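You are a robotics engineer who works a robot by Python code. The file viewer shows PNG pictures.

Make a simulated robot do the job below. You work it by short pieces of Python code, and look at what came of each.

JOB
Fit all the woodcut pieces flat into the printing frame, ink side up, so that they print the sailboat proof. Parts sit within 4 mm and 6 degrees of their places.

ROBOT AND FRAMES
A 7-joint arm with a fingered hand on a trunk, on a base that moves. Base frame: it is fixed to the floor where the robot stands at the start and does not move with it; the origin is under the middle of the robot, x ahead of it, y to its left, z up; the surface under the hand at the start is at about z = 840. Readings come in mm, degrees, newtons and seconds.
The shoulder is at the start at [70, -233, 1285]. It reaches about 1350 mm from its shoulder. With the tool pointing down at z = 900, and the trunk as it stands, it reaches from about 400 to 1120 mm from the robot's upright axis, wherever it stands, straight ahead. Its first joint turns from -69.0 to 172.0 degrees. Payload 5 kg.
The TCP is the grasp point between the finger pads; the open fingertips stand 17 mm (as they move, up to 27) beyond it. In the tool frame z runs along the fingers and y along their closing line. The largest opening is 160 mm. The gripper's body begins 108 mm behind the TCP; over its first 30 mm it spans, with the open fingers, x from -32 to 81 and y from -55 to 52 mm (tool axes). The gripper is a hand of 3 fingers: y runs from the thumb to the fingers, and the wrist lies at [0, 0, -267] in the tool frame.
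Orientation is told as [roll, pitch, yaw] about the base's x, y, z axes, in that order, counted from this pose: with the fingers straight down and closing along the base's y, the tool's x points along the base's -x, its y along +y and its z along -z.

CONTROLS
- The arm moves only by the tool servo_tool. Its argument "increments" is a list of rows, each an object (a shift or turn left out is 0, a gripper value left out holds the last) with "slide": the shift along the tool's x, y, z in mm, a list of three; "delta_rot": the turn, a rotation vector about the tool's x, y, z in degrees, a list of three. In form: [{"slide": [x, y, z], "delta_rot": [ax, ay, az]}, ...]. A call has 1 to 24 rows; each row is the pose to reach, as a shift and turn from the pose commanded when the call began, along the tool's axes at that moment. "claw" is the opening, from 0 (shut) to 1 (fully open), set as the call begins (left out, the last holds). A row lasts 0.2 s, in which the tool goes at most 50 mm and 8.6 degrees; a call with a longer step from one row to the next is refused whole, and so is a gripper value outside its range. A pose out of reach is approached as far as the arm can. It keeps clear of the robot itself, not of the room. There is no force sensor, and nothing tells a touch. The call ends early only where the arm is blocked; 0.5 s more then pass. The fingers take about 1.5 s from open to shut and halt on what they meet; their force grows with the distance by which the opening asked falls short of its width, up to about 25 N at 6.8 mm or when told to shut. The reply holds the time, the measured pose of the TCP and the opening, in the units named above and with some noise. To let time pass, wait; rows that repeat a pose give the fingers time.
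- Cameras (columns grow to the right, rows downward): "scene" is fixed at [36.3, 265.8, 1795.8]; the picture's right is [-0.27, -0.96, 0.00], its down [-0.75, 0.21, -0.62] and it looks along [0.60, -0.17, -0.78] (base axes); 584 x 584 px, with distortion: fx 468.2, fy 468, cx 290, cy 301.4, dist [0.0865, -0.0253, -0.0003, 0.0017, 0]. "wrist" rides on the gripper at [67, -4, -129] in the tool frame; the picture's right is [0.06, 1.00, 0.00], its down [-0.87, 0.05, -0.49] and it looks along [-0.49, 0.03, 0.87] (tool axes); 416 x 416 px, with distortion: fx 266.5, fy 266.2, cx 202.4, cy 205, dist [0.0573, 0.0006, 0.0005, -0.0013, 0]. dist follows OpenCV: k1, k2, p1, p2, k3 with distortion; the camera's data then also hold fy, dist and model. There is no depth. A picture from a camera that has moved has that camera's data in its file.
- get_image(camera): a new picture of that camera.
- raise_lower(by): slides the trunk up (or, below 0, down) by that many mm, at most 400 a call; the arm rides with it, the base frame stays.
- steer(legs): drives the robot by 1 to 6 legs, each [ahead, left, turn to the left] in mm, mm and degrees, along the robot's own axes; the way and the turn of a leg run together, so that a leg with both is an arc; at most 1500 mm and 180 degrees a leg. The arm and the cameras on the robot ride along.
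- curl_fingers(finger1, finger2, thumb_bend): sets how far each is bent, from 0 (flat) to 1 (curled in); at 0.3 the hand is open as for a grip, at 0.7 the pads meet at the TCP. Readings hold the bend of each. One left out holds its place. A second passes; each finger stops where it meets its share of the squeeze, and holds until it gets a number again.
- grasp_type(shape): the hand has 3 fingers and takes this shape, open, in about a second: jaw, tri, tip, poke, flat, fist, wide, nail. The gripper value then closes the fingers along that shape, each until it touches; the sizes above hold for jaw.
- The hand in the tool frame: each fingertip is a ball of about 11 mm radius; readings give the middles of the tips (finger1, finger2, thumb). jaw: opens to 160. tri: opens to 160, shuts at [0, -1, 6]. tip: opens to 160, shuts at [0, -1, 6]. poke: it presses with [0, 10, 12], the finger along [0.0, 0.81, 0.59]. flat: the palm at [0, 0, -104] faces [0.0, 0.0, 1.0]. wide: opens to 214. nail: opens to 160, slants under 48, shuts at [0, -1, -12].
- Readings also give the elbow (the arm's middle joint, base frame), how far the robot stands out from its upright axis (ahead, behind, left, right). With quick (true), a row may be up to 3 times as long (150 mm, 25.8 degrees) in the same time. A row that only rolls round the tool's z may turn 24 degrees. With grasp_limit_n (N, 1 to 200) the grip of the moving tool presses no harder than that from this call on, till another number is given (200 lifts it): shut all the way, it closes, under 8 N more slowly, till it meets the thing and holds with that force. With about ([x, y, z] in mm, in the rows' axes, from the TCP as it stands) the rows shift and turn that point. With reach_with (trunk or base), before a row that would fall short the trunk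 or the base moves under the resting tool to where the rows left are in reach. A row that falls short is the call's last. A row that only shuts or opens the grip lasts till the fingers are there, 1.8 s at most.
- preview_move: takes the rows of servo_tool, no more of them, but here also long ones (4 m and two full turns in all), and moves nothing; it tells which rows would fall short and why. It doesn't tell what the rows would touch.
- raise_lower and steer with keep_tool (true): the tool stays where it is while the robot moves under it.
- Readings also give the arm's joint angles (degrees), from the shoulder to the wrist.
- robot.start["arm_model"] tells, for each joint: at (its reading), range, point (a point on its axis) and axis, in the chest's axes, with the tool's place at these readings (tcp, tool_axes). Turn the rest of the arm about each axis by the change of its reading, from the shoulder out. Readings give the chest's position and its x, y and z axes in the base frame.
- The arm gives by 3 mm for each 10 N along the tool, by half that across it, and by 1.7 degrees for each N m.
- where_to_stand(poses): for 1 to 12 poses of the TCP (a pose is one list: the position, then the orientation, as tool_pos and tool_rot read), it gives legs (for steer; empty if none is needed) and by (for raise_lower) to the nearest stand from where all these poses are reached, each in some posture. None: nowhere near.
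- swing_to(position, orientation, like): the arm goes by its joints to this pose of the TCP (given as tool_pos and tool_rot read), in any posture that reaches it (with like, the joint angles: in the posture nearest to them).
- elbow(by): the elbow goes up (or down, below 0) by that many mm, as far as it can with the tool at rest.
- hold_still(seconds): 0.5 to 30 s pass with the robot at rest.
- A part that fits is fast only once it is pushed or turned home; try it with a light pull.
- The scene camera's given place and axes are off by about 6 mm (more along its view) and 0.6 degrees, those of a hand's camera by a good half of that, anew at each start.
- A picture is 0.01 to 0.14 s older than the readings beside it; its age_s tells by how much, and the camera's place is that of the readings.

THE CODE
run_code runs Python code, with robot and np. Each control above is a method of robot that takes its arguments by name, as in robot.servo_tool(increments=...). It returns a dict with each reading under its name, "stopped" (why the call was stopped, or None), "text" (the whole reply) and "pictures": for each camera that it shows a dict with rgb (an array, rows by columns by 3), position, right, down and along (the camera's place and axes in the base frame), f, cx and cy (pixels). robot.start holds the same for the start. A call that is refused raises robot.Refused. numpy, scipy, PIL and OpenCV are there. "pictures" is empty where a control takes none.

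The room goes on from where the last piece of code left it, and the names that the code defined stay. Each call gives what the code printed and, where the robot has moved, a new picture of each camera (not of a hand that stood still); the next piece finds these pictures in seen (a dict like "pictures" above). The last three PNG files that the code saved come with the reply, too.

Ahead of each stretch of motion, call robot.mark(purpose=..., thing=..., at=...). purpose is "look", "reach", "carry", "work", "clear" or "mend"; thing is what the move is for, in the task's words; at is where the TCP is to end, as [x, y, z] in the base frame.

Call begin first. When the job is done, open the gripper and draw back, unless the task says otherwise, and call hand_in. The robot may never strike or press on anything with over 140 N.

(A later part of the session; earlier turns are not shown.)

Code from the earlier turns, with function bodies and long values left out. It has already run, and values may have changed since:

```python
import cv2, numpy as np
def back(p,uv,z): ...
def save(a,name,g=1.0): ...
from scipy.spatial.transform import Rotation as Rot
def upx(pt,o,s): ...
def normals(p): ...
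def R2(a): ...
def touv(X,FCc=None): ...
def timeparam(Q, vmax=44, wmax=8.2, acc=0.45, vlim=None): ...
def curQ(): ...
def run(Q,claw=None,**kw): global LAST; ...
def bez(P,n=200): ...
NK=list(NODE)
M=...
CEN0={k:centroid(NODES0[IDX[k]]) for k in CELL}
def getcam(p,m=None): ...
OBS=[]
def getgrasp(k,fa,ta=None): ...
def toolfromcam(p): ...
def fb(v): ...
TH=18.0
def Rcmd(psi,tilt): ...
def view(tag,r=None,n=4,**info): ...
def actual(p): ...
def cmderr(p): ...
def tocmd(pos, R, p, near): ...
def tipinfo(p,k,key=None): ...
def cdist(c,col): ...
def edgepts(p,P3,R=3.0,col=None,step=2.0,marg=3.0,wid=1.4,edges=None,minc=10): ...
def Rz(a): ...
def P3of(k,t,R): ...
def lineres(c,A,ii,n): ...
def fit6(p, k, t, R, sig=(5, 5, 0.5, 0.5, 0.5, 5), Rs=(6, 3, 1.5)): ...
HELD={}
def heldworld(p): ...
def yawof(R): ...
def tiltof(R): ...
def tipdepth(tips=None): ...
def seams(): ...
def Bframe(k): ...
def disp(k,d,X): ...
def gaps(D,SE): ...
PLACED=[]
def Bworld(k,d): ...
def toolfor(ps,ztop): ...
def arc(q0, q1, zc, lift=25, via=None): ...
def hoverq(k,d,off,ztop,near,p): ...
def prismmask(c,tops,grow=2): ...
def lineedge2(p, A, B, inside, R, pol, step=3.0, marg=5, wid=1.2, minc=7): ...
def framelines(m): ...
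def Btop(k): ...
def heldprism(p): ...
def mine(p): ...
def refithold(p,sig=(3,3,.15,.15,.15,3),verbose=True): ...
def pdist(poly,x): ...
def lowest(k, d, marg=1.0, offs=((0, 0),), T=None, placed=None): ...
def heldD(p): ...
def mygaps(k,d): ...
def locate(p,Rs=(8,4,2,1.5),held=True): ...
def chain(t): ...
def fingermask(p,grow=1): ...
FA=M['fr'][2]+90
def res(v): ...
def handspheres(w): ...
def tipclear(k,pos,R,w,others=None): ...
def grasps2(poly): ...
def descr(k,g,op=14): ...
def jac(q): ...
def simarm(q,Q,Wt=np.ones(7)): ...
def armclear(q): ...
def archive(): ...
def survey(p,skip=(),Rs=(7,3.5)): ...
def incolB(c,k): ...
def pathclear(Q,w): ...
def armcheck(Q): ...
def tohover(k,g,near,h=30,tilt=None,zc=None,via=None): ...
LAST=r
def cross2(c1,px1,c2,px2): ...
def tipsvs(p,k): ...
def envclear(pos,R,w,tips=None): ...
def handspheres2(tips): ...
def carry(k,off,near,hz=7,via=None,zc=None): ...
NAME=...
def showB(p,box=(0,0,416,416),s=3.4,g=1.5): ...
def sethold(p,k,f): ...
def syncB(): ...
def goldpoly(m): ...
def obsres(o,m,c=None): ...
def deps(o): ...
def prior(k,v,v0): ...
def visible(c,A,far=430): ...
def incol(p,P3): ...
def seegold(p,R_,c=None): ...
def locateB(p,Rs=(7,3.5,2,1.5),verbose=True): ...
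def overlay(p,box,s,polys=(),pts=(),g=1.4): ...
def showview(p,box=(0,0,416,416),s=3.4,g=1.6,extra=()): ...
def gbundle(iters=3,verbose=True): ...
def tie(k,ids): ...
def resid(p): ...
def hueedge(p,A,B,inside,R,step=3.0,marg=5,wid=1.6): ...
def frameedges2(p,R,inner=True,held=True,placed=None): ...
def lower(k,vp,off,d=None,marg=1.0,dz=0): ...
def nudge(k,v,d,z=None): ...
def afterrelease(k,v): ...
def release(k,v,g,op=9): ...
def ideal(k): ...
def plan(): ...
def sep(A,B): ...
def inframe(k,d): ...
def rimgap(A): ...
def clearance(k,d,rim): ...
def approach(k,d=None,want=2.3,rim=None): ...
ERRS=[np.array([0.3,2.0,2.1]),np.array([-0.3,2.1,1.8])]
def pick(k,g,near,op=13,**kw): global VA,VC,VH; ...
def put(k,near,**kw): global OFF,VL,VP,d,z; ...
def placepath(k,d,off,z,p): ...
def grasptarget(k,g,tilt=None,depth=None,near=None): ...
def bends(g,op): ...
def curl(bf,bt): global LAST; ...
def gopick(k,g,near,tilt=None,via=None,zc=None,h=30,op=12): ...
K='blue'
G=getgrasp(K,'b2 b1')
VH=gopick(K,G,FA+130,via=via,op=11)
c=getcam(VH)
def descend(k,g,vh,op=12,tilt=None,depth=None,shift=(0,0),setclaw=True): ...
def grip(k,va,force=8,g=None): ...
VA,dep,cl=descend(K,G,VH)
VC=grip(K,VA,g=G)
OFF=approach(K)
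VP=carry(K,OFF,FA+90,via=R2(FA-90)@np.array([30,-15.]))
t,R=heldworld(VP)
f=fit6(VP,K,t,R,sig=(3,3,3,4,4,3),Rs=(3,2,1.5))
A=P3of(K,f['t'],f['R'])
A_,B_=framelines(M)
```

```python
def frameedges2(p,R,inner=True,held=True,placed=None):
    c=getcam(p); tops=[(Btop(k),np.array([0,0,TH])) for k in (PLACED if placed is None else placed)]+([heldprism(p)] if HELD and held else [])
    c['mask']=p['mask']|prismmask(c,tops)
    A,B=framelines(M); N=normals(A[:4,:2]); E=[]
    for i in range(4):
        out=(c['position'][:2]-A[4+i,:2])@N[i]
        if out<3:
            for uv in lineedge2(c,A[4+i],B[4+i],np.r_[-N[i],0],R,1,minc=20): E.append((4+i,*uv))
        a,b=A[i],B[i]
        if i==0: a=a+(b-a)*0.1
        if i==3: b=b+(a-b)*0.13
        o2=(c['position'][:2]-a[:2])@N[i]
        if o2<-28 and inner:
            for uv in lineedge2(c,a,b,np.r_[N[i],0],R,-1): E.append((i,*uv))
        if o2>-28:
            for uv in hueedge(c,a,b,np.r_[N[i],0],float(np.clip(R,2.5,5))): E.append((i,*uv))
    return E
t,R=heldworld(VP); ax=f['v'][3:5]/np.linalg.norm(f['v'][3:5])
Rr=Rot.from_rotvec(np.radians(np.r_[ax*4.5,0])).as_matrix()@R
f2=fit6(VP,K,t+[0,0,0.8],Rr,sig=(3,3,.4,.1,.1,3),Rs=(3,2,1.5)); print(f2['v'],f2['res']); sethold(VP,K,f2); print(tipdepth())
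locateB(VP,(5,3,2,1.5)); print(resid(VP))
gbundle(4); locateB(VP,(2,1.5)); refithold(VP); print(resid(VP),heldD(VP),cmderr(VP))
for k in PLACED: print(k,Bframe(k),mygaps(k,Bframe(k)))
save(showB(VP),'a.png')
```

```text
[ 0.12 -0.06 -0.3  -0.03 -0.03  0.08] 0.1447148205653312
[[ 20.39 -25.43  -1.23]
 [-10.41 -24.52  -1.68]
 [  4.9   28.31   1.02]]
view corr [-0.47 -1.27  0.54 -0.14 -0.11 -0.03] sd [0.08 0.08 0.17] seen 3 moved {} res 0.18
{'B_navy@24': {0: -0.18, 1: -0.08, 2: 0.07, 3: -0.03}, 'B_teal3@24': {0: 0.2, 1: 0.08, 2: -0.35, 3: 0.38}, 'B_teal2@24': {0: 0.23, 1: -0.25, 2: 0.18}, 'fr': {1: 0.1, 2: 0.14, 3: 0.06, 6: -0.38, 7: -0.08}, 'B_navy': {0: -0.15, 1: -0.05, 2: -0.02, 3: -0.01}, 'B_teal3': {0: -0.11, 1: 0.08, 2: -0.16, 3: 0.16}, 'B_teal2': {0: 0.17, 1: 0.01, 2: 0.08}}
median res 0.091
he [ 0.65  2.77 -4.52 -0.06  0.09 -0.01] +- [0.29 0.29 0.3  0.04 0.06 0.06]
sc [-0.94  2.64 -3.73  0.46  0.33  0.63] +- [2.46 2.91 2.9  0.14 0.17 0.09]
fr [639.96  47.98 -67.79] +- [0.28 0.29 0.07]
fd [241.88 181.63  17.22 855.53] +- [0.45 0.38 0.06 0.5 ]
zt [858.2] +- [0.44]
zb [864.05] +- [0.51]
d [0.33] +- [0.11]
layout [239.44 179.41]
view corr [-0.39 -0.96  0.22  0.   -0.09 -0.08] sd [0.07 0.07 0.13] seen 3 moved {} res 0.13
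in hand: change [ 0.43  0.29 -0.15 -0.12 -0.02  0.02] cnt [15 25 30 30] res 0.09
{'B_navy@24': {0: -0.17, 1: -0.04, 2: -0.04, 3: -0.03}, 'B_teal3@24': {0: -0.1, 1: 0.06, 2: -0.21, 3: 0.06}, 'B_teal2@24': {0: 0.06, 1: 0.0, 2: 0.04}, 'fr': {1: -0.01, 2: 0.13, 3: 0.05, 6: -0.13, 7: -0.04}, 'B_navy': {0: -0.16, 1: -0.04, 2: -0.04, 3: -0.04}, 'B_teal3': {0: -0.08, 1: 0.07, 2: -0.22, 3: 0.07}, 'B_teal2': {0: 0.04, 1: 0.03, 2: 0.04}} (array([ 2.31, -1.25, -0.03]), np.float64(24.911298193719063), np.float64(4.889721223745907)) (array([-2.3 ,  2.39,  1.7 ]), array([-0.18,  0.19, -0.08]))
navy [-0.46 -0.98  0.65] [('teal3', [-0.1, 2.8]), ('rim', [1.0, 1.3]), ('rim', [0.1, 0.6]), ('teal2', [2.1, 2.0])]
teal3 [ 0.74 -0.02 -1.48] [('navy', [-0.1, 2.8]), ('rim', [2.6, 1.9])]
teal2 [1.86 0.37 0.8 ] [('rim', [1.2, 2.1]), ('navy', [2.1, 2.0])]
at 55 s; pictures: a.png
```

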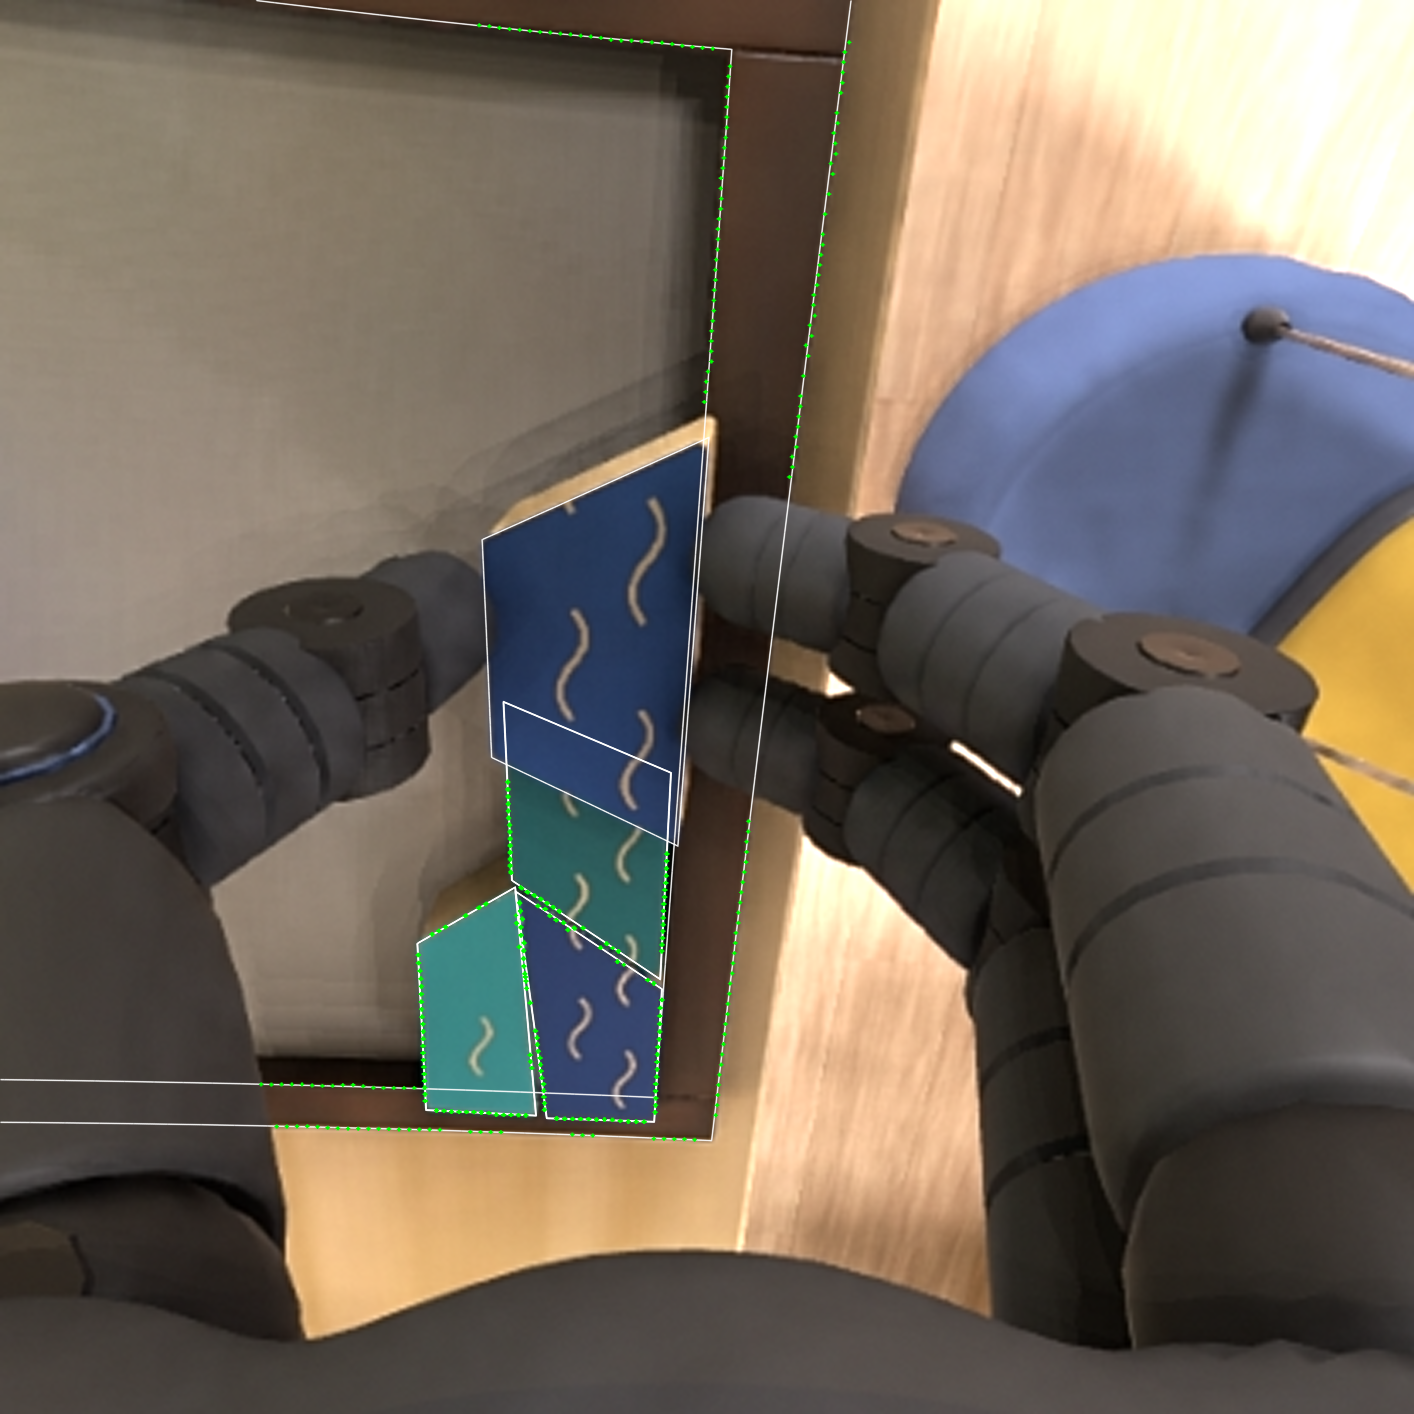

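```python
_loc=locateB
def locateB(p,Rs=(7,3.5,2,1.5),verbose=True):
    OBS[:]=[o for o in OBS if not(o['view'] is p and o['key'][0]=='B')]
    return _loc(p,Rs,verbose)
def ideal(k):
    half=M['nodes'][NK.index('TL')]; cl=M['fd'][:2]/2-half+M['d'][0]; e=(0.62-2*M['d'][0])/np.array([55.,36.])
    return np.r_[(1.15-cl)+e*(CEN0[k]+half-[33,17]),0.]
for o in OBS:
    if o['piece'] in('blue','teal2') and o['key'][0]=='T' and o['view']['f']<400:
        out={}
        for i in np.unique(o['ii']):
            r_=o['res'][o['ii']==i]; n=max(1,len(r_)//4); out[int(i)]=(round(float(np.median(r_[:n])),2),round(float(np.median(r_[-n:])),2))
        print(o['piece'],o['view']['tag'],out)
t,R=heldworld(VP); f=fit6(VP,K,t,R,sig=(3,3,3,4,4,3),Rs=(3,2,1.5)); print(f['v'],f['sd'],f['res'],tiltof(f['R']))
print({k:M['nodes'][NK.index(k)].round(1).tolist() for k in NK}); print(ideal('blue'),ideal('yellow'))
```

```text
blue start {0: (-0.07, -0.15), 1: (-0.1, -0.05), 2: (-0.05, -0.02), 3: (0.1, 0.08)}
blue frame {0: (-0.06, -0.01), 1: (-0.39, 0.06), 2: (-0.31, 0.01), 3: (-1.56, -0.23)}
teal2 pick navy {0: (-0.1, -0.07), 1: (-0.05, -0.1), 2: (0.16, -0.2), 3: (0.15, -0.15)}
teal2 hover pick teal2 {0: (-0.05, 0.09), 1: (-0.07, -0.0), 2: (-0.12, -0.04), 3: (-0.03, -0.02)}
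teal2 at teal2 {0: (0.03, -0.06), 1: (-0.05, 0.02), 2: (-0.11, 0.01), 3: (-0.02, 0.03)}
blue hover pick blue {0: (0.06, -0.02), 1: (0.09, -0.07), 2: (0.0, 0.03), 3: (0.12, -0.07)}
blue at blue {0: (0.07, 0.04), 1: (0.04, -0.03), 2: (-0.04, 0.17), 3: (0.06, -0.07)}
[ 0.    0.19 -0.45 -0.02  0.14 -0.06] [0.07 0.18 0.51 0.67 0.54 0.13] 0.06524754185296194 5.02890282293677
{'TL': [119.7, 89.7], 't1': [71.9, 89.7], 't2': [5.2, 89.7], 't3': [-58.3, 89.7], 'c1': [-99.9, 89.7], 'c2': [-119.7, 69.8], 'r1': [-119.7, 39.9], 'r2': [-119.7, -0.2], 'r3': [-119.7, -30.0], 'r4': [-119.7, -59.9], 'BR': [-119.7, -89.7], 'b3': [-69.9, -89.7], 'b2': [-8.2, -89.7], 'b1': [69.3, -89.7], 'BL': [119.7, -89.7], 'l4': [119.7, -64.0], 'l3': [119.7, -30.3], 'l2': [119.7, 5.8], 'l1': [119.7, 39.8], 's1': [75.7, 61.6], 's2': [93.7, 44.7], 'm1': [5.2, 75.7], 'j1': [24.9, 43.1], 'j2': [44.0, 11.7], 'm3': [5.2, 11.5], 'm2': [5.2, 60.1], 'm4': [5.2, -30.1], 'h1': [69.8, -30.2], 'h2': [-59.8, -30.1], 'h3': [-40.1, -53.8], 'h4': [49.6, -53.9], 'h5': [7.7, -53.8], 'k1': [-80.0, 50.0], 'k2': [-62.2, 32.2], 'k3': [-21.5, 15.0], 'k4': [-89.9, 5.8], 'k5': [-48.3, -30.1]}
[-0.47 -0.29  0.  ] [-0.52 -0.43  0.  ]
at 55 s; pictures: none, as the robot has not moved
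```

```python
_prior4=prior
def prior(k,v,v0):
    if k=='nodes':
        N=v.reshape(-1,2); return np.r_[_prior4(k,v,v0),(N[NK.index('TL')]-[120,90])/0.03]
    return _prior4(k,v,v0)
gbundle(3); locateB(VP,(2,1.5))
t,R=heldworld(VP); f=fit6(VP,K,t,R,sig=(3,3,1,1,1,3),Rs=(3,2,1.5)); sethold(VP,K,f); print(heldD(VP),tipdepth())
OFF=approach(K); VL,d,z=lower(K,VP,OFF); ERRS.append(cmderr(VL)[0]); save(showB(VL),'b.png')
```

```text
median res 0.092
he [ 0.65  2.77 -4.52 -0.05  0.09 -0.01] +- [0.29 0.29 0.3  0.04 0.06 0.06]
sc [-1.05  2.67 -3.65  0.46  0.33  0.63] +- [2.44 2.91 2.89 0.14 0.17 0.09]
fr [639.98  47.98 -67.79] +- [0.28 0.29 0.07]
fd [241.91 181.66  17.23 855.5 ] +- [0.44 0.37 0.06 0.49]
zt [858.15] +- [0.43]
zb [864.] +- [0.49]
d [0.38] +- [0.02]
layout [240. 180.]
view corr [-0.38 -0.99  0.19  0.01 -0.06 -0.07] sd [0.09 0.11 0.24] seen 3 moved {} res 0.14
(array([ 2.14, -0.94, -0.07]), np.float64(24.52177391067653), np.float64(5.102218591607701)) [[ 20.7  -26.29  -0.9 ]
 [-10.1  -25.4   -1.27]
 [  5.18  27.44   1.59]]
approach offset [4.7  1.71] clearance 2.4 with rim
target [-0.49 -0.07  0.  ] [('teal2', [-0.7, -1.3]), ('rim', [1.1, 1.1])] release height 4.1 (rim)
in hand: change [ 0.03 -0.03  0.11  0.07  0.02 -0.  ] cnt [16 26 28 30] res 0.11
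view corr [-0.01 -0.33  0.61  0.13 -0.1  -0.07] sd [0.16 0.4  0.39] seen 3 moved {'navy': [-0.0, 0.2, -0.6], 'teal2': [-0.5, 0.8, -0.3]} res 0.19
t 56.8 held (array([-1.57,  0.44, -0.02]), np.float64(3.9315980953725784), np.float64(0.3533067220930532)) [('teal2', [-1.3, -1.6]), ('rim', [1.7, 1.6])] cmd err [-0.68  3.3   1.63]
at 57 s; pictures: scene, wrist, b.png
```

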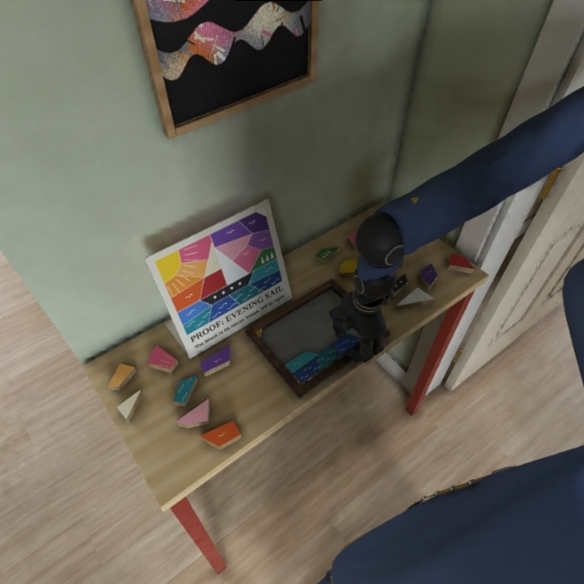

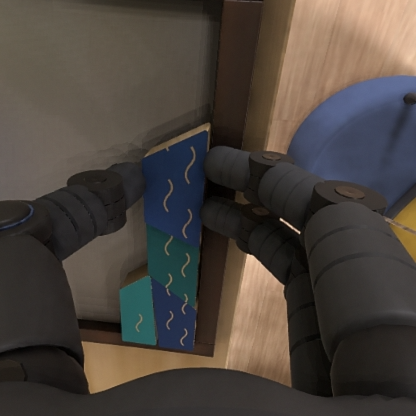

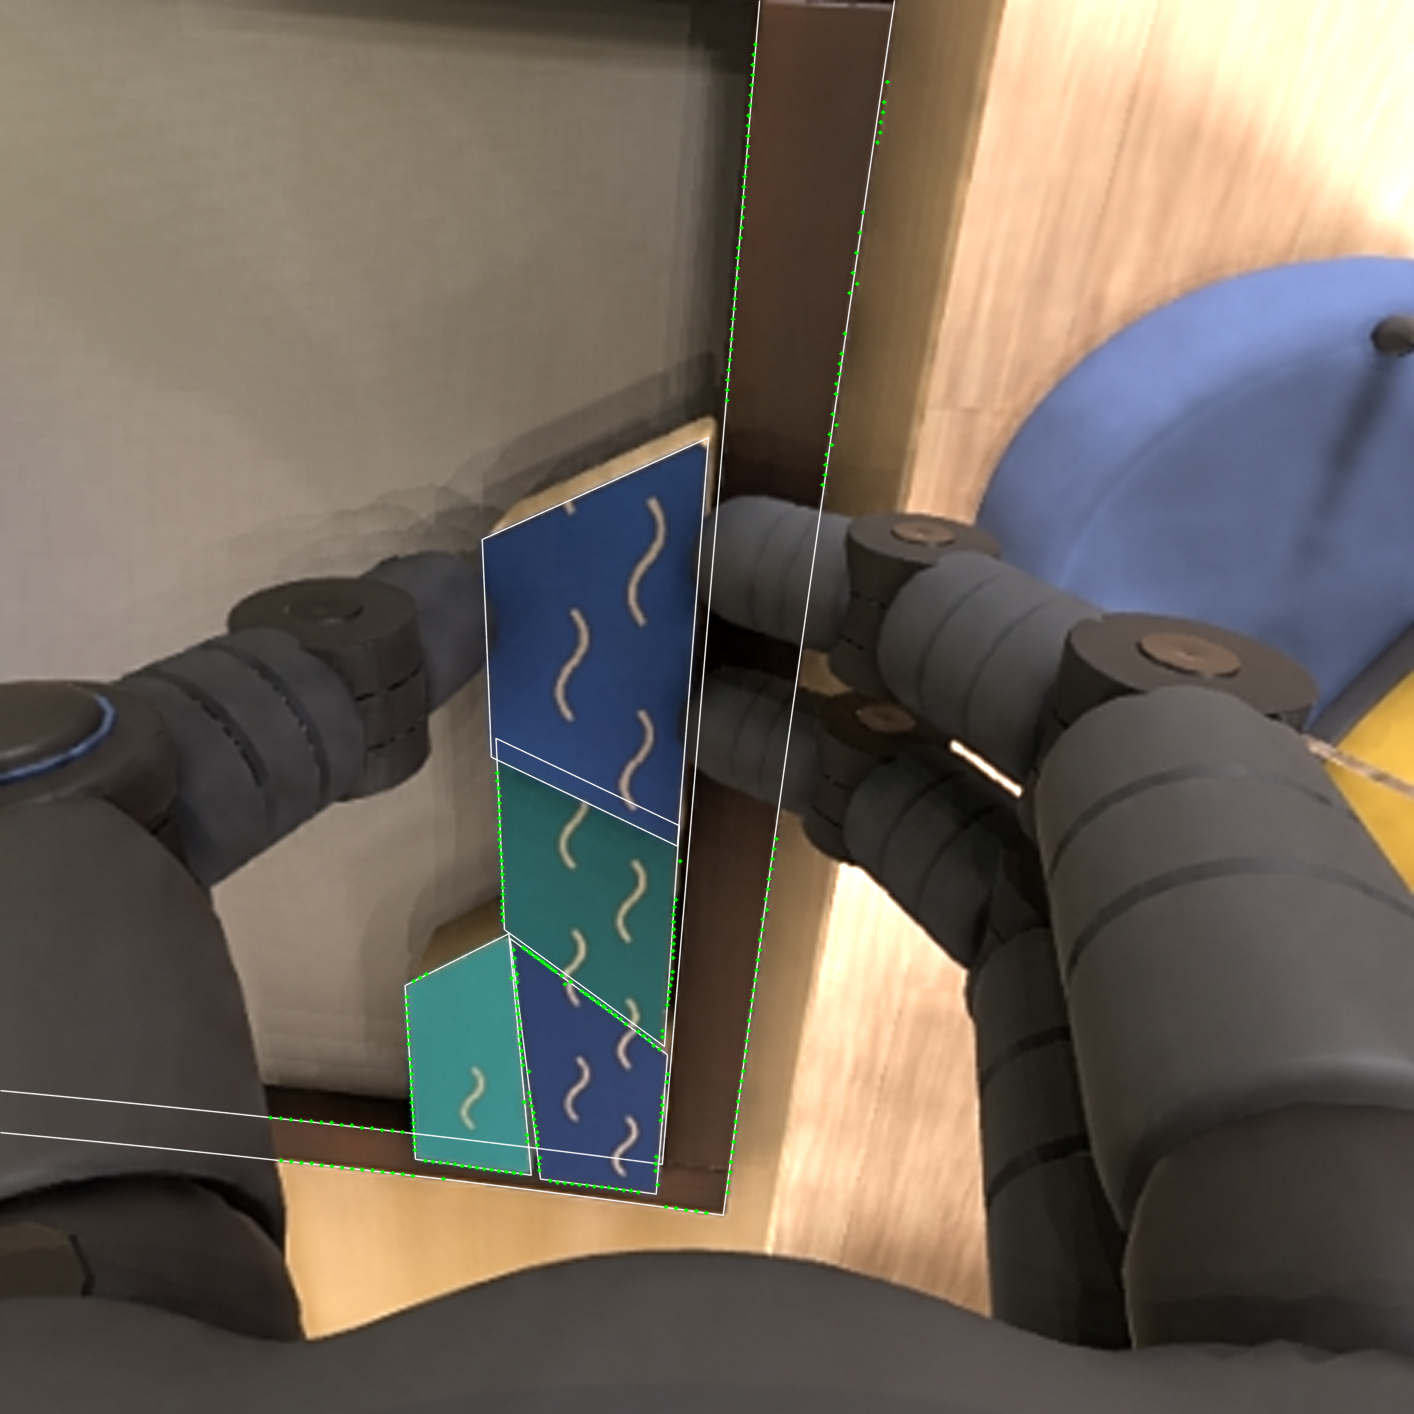

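```python
def release(k,v,g,op=8):
    robot.mark(purpose='clear',thing=NAME[k],at=LAST['tool_pos'])
    if LAST['shape']=='fingers':
        b=LAST['bend']; curl((b[0]+b[1])/2-0.028,b[2]-0.028)
    else: r=run(curQ()[None],claw=(max(g['w'],LAST['grip_width']+2.5)+op)/160)
    return afterrelease(k,v)
VR=release(K,VL,G); print(cmderr(VR)[0]); save(showB(VR),'a.png')
for k in PLACED: print(k,Bframe(k),mygaps(k,Bframe(k)))
```

```text
bend [0.69, 0.69, 0.52] tips [[14.7, 14.3, 3.2], [-15.2, 14.6, 2.9], [-0.5, -49.5, 5.9]] None
view corr [ 0.    0.53 -0.98  0.07 -0.12 -0.03] sd [0.11 0.24 0.27] seen 4 moved {'navy': [0.1, 0.1, -0.4], 'teal2': [-0.1, 0.9, -0.1]} res 0.19
flatness: dz 1.0+-0.5 tilt [ 0.04 -1.73] +- [0.8  0.79] [28 21 46 30] res 0.22
blue lies at [0.5  0.86 0.26] shift on release [2.07 0.42 0.28] [('teal2', [1.3, 1.2]), ('rim', [1.9, 2.3])]
[-0.16  2.79  3.37]
navy [-0.48 -0.6  -0.42] [('teal3', [0.6, 2.1]), ('rim', [0.9, 0.7]), ('rim', [0.9, 0.5]), ('teal2', [0.6, -0.0])]
teal3 [ 1.08  0.16 -1.5 ] [('navy', [0.6, 2.1]), ('rim', [2.8, 2.0])]
teal2 [0.04 0.7  0.36] [('blue', [1.3, 1.2]), ('rim', [1.6, 2.0]), ('navy', [0.6, -0.0])]
blue [0.5  0.86 0.26] [('teal2', [1.3, 1.2]), ('rim', [1.9, 2.3])]
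at 58 s; pictures: scene, wrist, a.png
```

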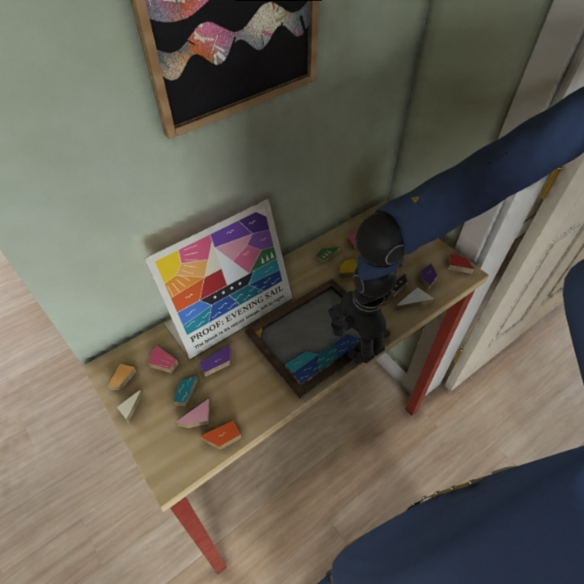

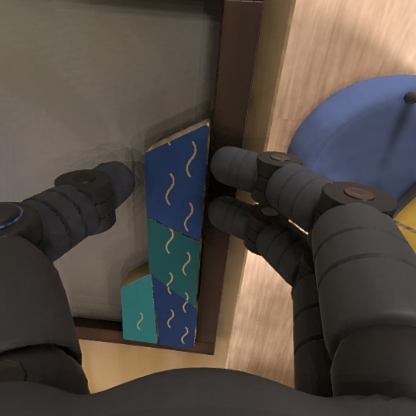

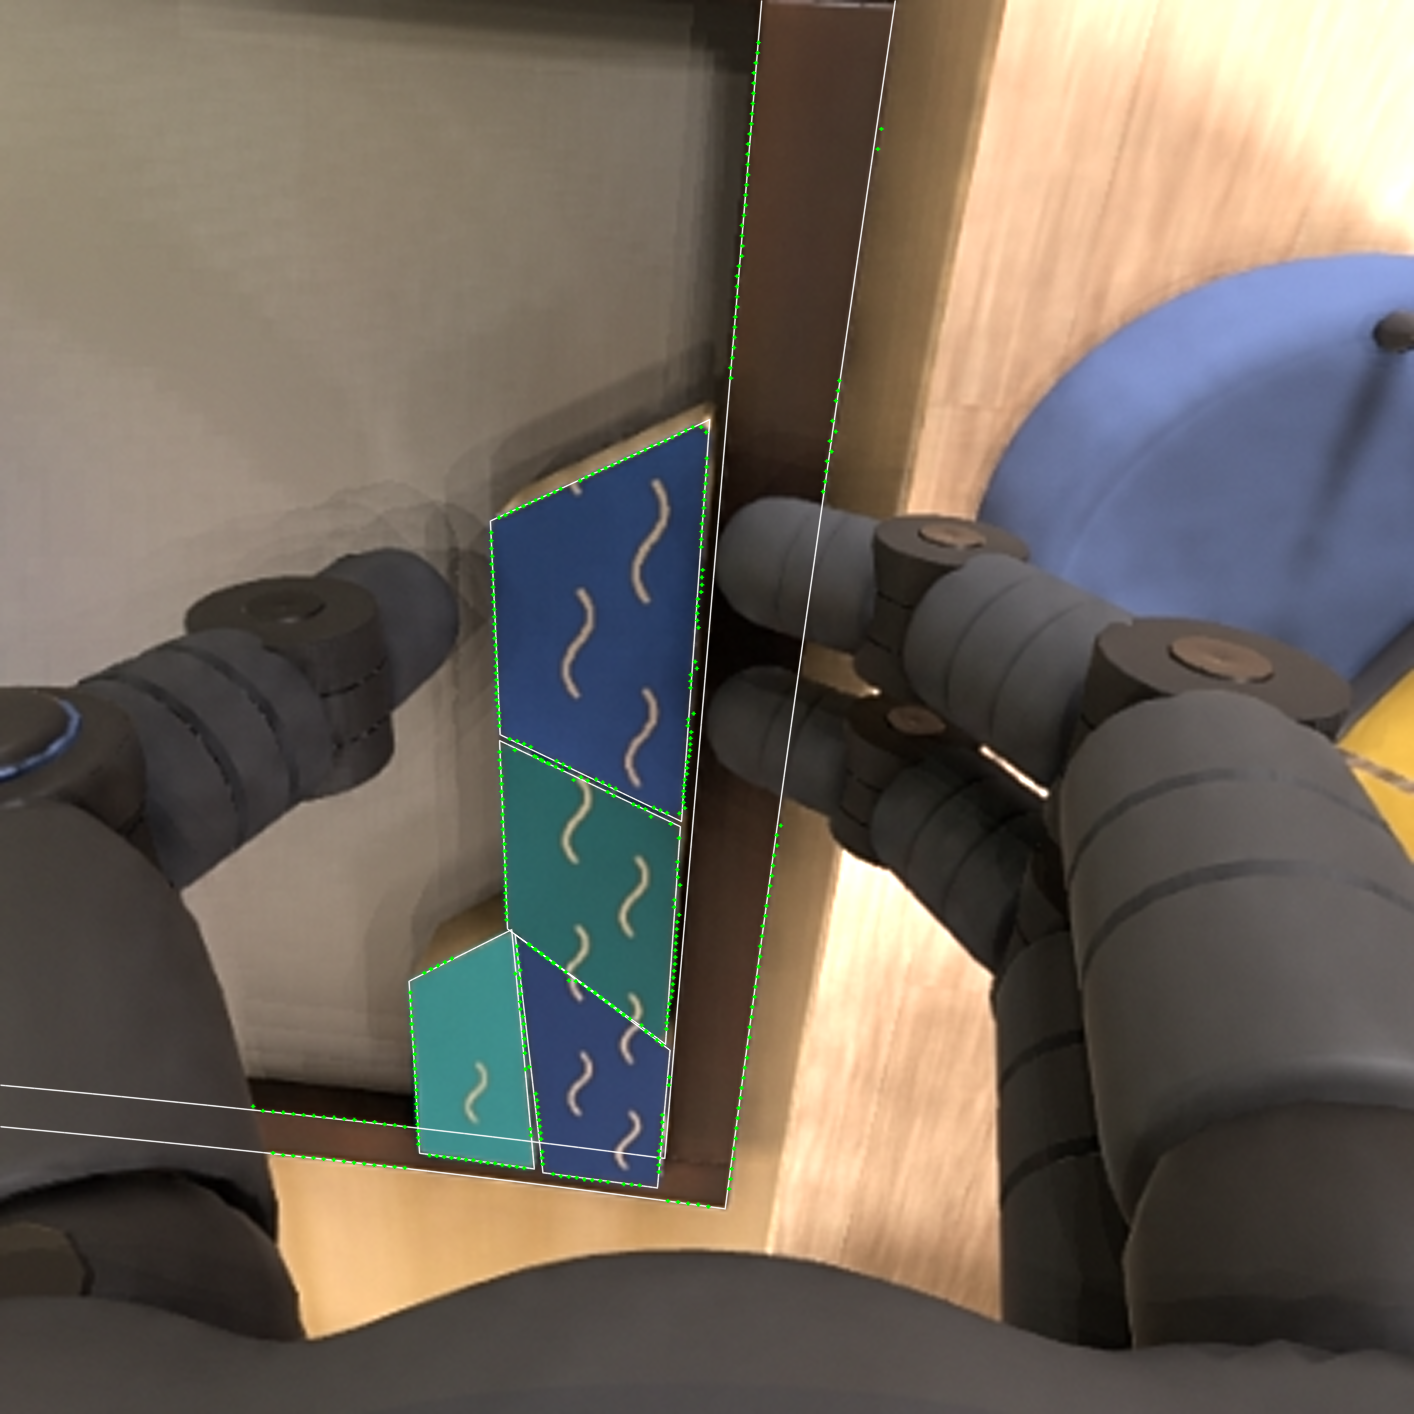

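```python
def descend(k,g,vh,op=12,tilt=None,depth=None,shift=(0,0),setclaw=True):
    pos,R,psi=grasptarget(k,g,tilt=tilt,depth=depth); pos=pos+R@np.r_[shift,0]; q1=tocmd(pos,R,vh,psi); q0=curQ()
    e=cmderr(vh)[0]; q1[:3]+=(e-[-0.5,2.0,1.3])*[.5,.5,.6]
    qm=q1.copy(); qm[2]+=0.75*(q0[2]-q1[2])
    if g.get('sh'): setclaw=False; print('clear',envclear(pos,R,0,np.array(LAST['fingertips'])))
    else: print('clear',envclear(pos,R,g['w']+op),tipclear(k,pos,R,g['w']+op))
    want=g['w']+op+1.0; sym=LAST['shape']!='fingers'; change=abs(want-1-LAST['grip_width'])
    C=bez([q0,qm,qm,qm,q1]); vl=np.where(q0[2]-C[:,2]<9,5,13) if setclaw and (not sym or change>16) else None
    Q=timeparam(C,vmax=13,acc=.6,vlim=vl)
    r=run(Q,claw=want/160 if setclaw and (change>3.0 or not sym) else None)
    V=view('at '+k); M['V_%d'%V['id']][:]=M['V_%d'%vh['id']]; survey(V,Rs=(6,3))
    dep,cl=tipsvs(V,k); print('t',r['t'],'w',r['grip_width'],r['shape'],'err',R.T@(actual(V)[0]-pos),'depth',dep,'side gaps',cl,'cmd err',cmderr(V)[0])
    return V,dep,cl
def pick(k,g,near,op=13,depth=None,shift=(0,0),**kw):
    global VH,VA,VC
    VH=gopick(k,g,near,op=op,**kw)
    VA,dep,cl=descend(k,g,VH,op=op,tilt=kw.get('tilt'),depth=depth,shift=shift)
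    assert dep.min()>-1.0 and dep.max()<6 and cl.min()>0.5
    VC=grip(k,VA,g=g); save(showview(VC,extra=[P3of(k,*heldworld(VC))]),'a.png')
K='teal1'; G=getgrasp(K,'b1 BL'); pick(K,G,FA-40,via=R2(FA-90)@np.array([0,-15.]))
```

```text
19 rows; clear (69.6, 'stand') phi -44
t 62.8 pos [564.0, 380.0, 893.9] err [-0.68  2.67  3.15] [-0.26 -0.11  0.13] w 49.2 tips [[15.2, 14.8, 6.3], [-15.0, 15.1, 5.9], [0.1, -48.7, 5.1]] 
  q [100.7, -17.4, -104.7, 87.5, -72.7, 10.7, 126.9] elbow uv [ 55.93 -78.12] 1372.7 chest [6.6, -0.1, 1286.0]
['magenta', 'cream', 'purple1', 'lpink', 'teal1'] [-0.28  0.38  0.92  0.    0.1   0.06] [-1.05  2.7   2.55]
clear (66.1, 'stand') (15.4, 'lpink')
t 64.2 w 43.4 jaw err [ 0.53  0.38 -0.5 ] depth [0.93 0.97 0.04] side gaps [9.07 8.73 5.91] cmd err [-1.13  2.9   2.3 ]
w 25.7 piece moved [1.18 1.73 0.03 0.28 0.74 2.38] cnt [31 23 11 20] res 0.14 tips in piece [[20.0, -25.9, -1.2], [-9.8, -25.1, -0.8], [7.1, 22.5, -0.2]] ['magenta', 'cream', 'purple1', 'lpink']
at 66 s; pictures: scene, wrist, a.png
```

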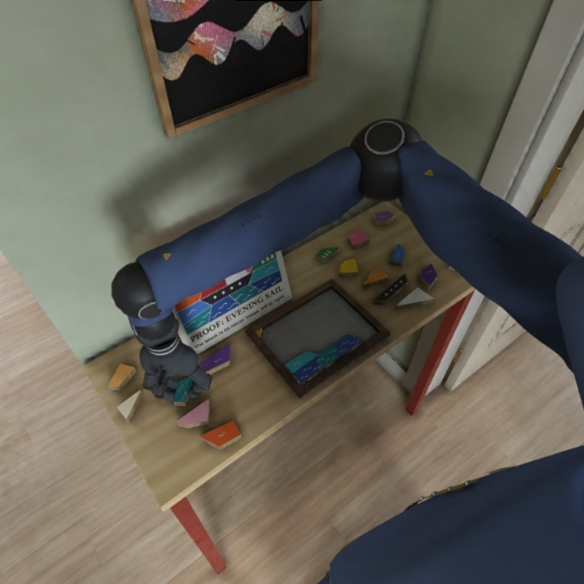

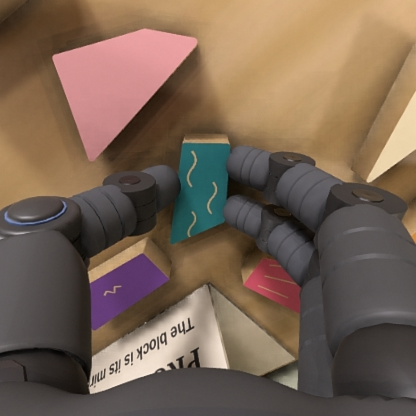

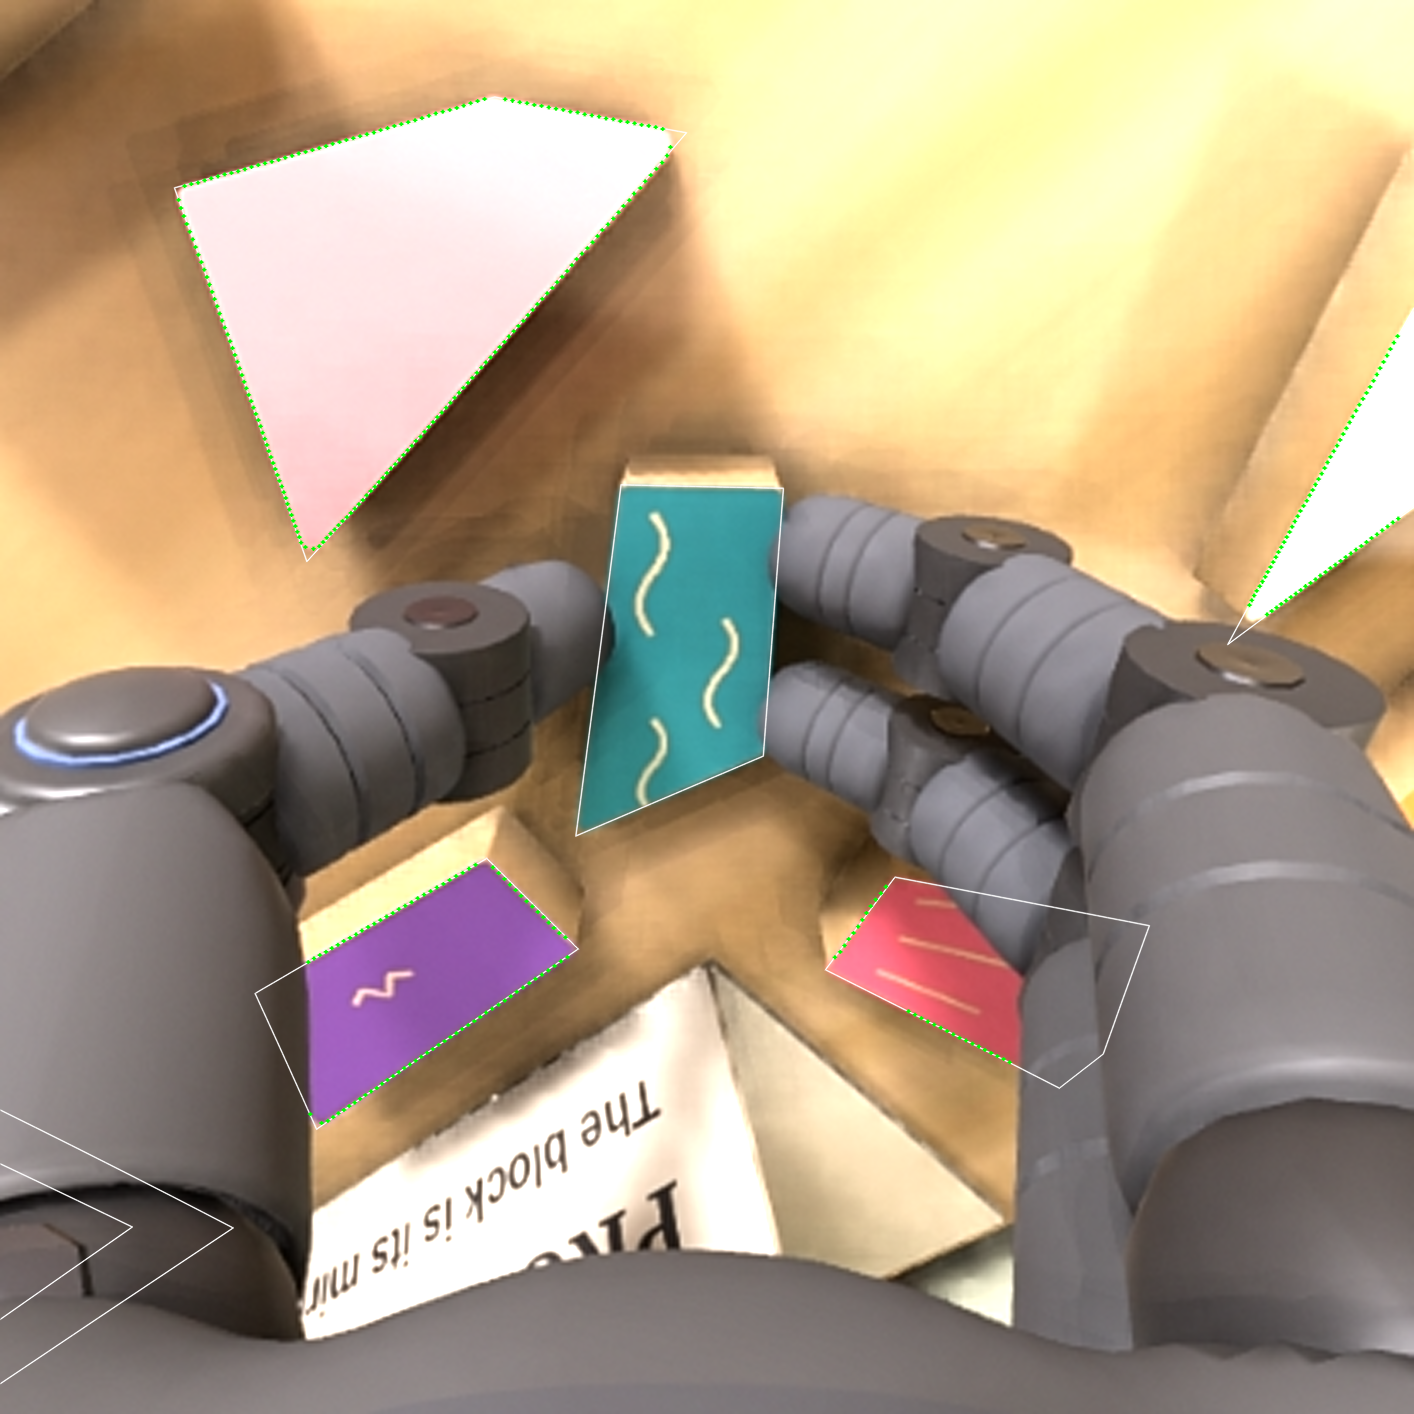

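```python
def freefit(p,adopt=True,sig=(3,3,.5,.8,.8,3)):
    t,R=heldworld(p); f=fit6(p,HELD['k'],t,R,sig=(3,3,3,5,5,3),Rs=(3,2,1.5)); print('free fit',f['v'],'+-',f['sd'],'res %.2f'%f['res'])
    if adopt:
        if np.linalg.norm(f['v'][3:5])<2.0: f=fit6(p,HELD['k'],t,R,sig=sig,Rs=(3,2,1.5))
        sethold(p,HELD['k'],f); print('tips in piece',tipdepth().round(1).tolist())
OFF=approach(K); VP=carry(K,OFF,FA+90); freefit(VP); save(showB(VP),'a.png')
for k in PLACED: print(k,Bframe(k))
print(ideal(K),mygaps(K,ideal(K))); OFF=approach(K)
```

```text
approach offset [-1.74  9.85] clearance 2.4 with rim
19 rows; clear (66.4, 'stand') phi 87.70104050735998
t 70.5 pos [615.4, -61.8, 893.9] err [0.83 1.2  1.41] [-0.22 -0.01  0.  ] w 25.7 tips [[14.8, 23.1, 5.3], [-15.0, 23.5, 6.4], [0.5, -23.2, 5.0]] 
  q [115.6, 21.6, -127.6, 121.7, -54.5, 6.9, -15.5] elbow uv [ 395.64 -245.17] 1494.8 chest [6.2, -3.7, 1285.4]
in hand: change [-0.06  0.06  0.03  0.02 -0.03  0.11] cnt [34 21 11 20] res 0.09
view corr [ 0.18 -1.16 -1.    0.04 -0.06 -0.06] sd [0.16 0.09 0.34] seen 4 moved {'navy': [-0.0, -0.1, 0.4]} res 0.10
held (array([-1.19, 11.46,  0.07]), np.float64(23.694929654765247), np.float64(0.16398357263418542)) cmd err [2.05 1.5  0.17]
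free fit [ 0.05 -0.15  0.4   0.07 -1.21 -0.01] +- [0.09 0.19 0.46 0.41 0.79 0.15] res 0.06
tips in piece [[20.0, -25.9, -1.2], [-9.8, -25.0, -0.7], [7.2, 22.5, -0.7]]
navy [-0.41 -0.65  0.02]
teal3 [ 1.    0.16 -1.25]
teal2 [-0.22  0.85  0.31]
blue [0.3  1.08 0.05]
[-0.64 -0.07  0.  ] [('rim', [1.1, 1.1]), ('rim', [2.0, 2.0]), ('blue', [-0.6, -0.6])]
approach offset [-1.65  9.36] clearance 2.4 with rim
at 71 s; pictures: scene, wrist, a.png
```

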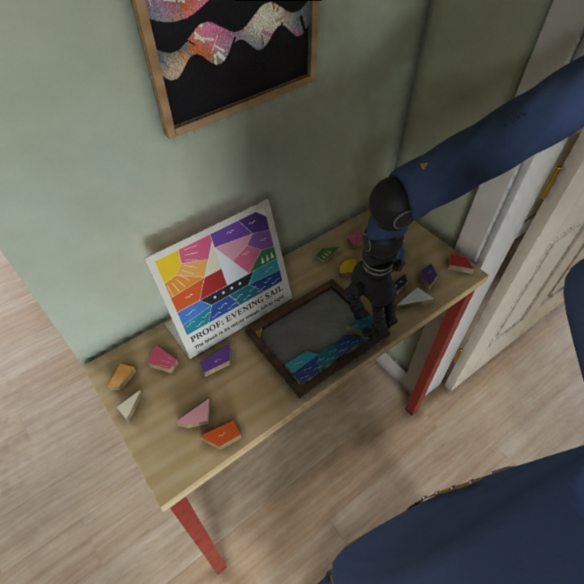

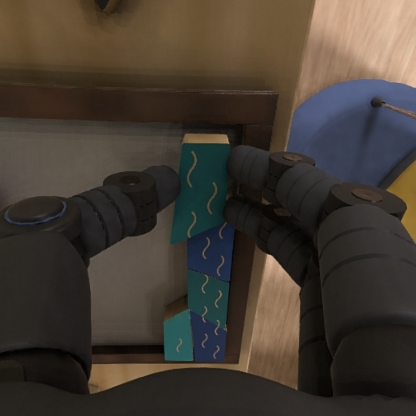

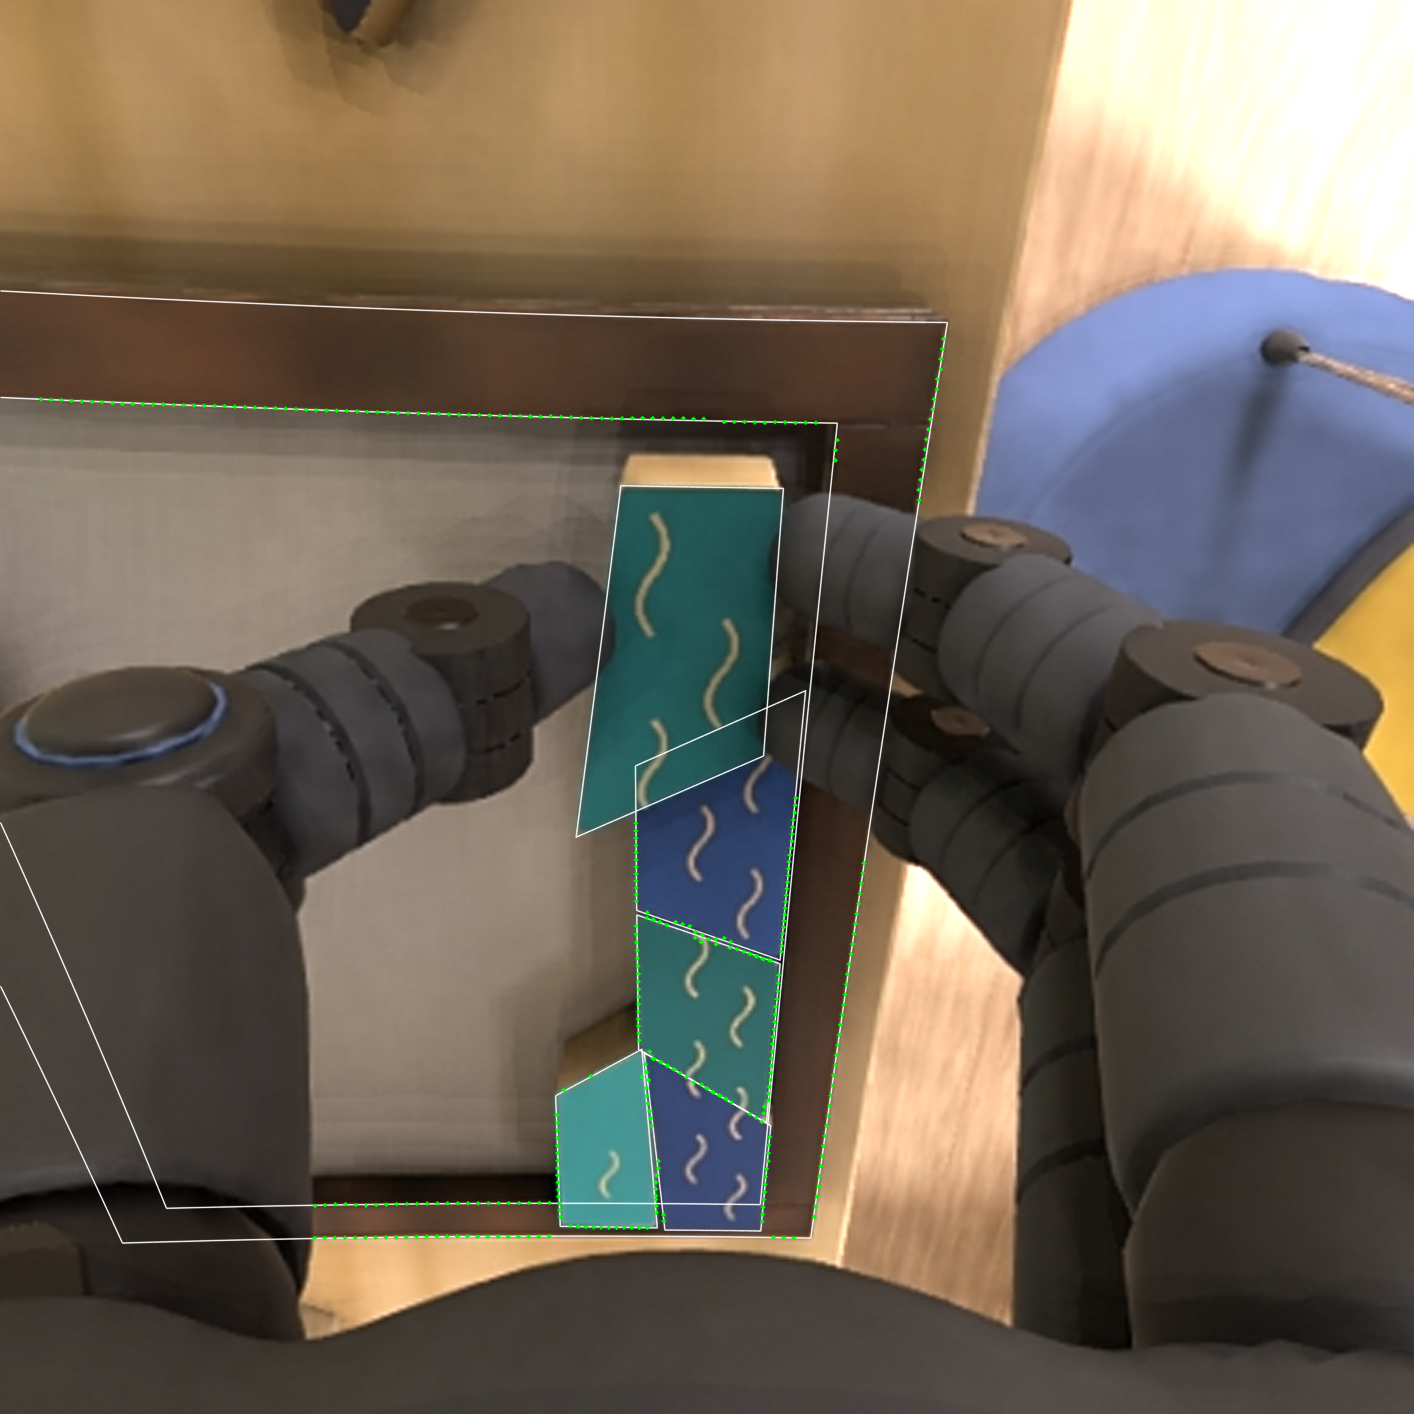

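```python
VL,d,z=lower(K,VP,[-1.6,9.0],d=np.array([-0.2,0.0,0])); ERRS.append(cmderr(VL)[0]); save(showB(VL),'b.png')
```

```text
target [-0.2  0.   0. ] [('rim', [1.2, 1.2]), ('rim', [1.5, 1.5]), ('blue', [-0.2, -0.2])] release height 9.8 (blue)
in hand: change [-0.01 -0.04  0.08  0.01 -0.02  0.03] cnt [36 23 10 20] res 0.11
view corr [-0.22  0.02 -0.4   0.06 -0.   -0.05] sd [0.16 0.1  0.32] seen 4 moved {} res 0.12
t 72.7 held (array([-0.25, -0.18,  0.02]), np.float64(9.430300052656094), np.float64(0.10163856506827051)) [('rim', [1.0, 1.0]), ('rim', [1.6, 1.6]), ('blue', [-0.0, -0.0])] cmd err [-0.11  2.17  1.11]
at 73 s; pictures: scene, wrist, b.png
```

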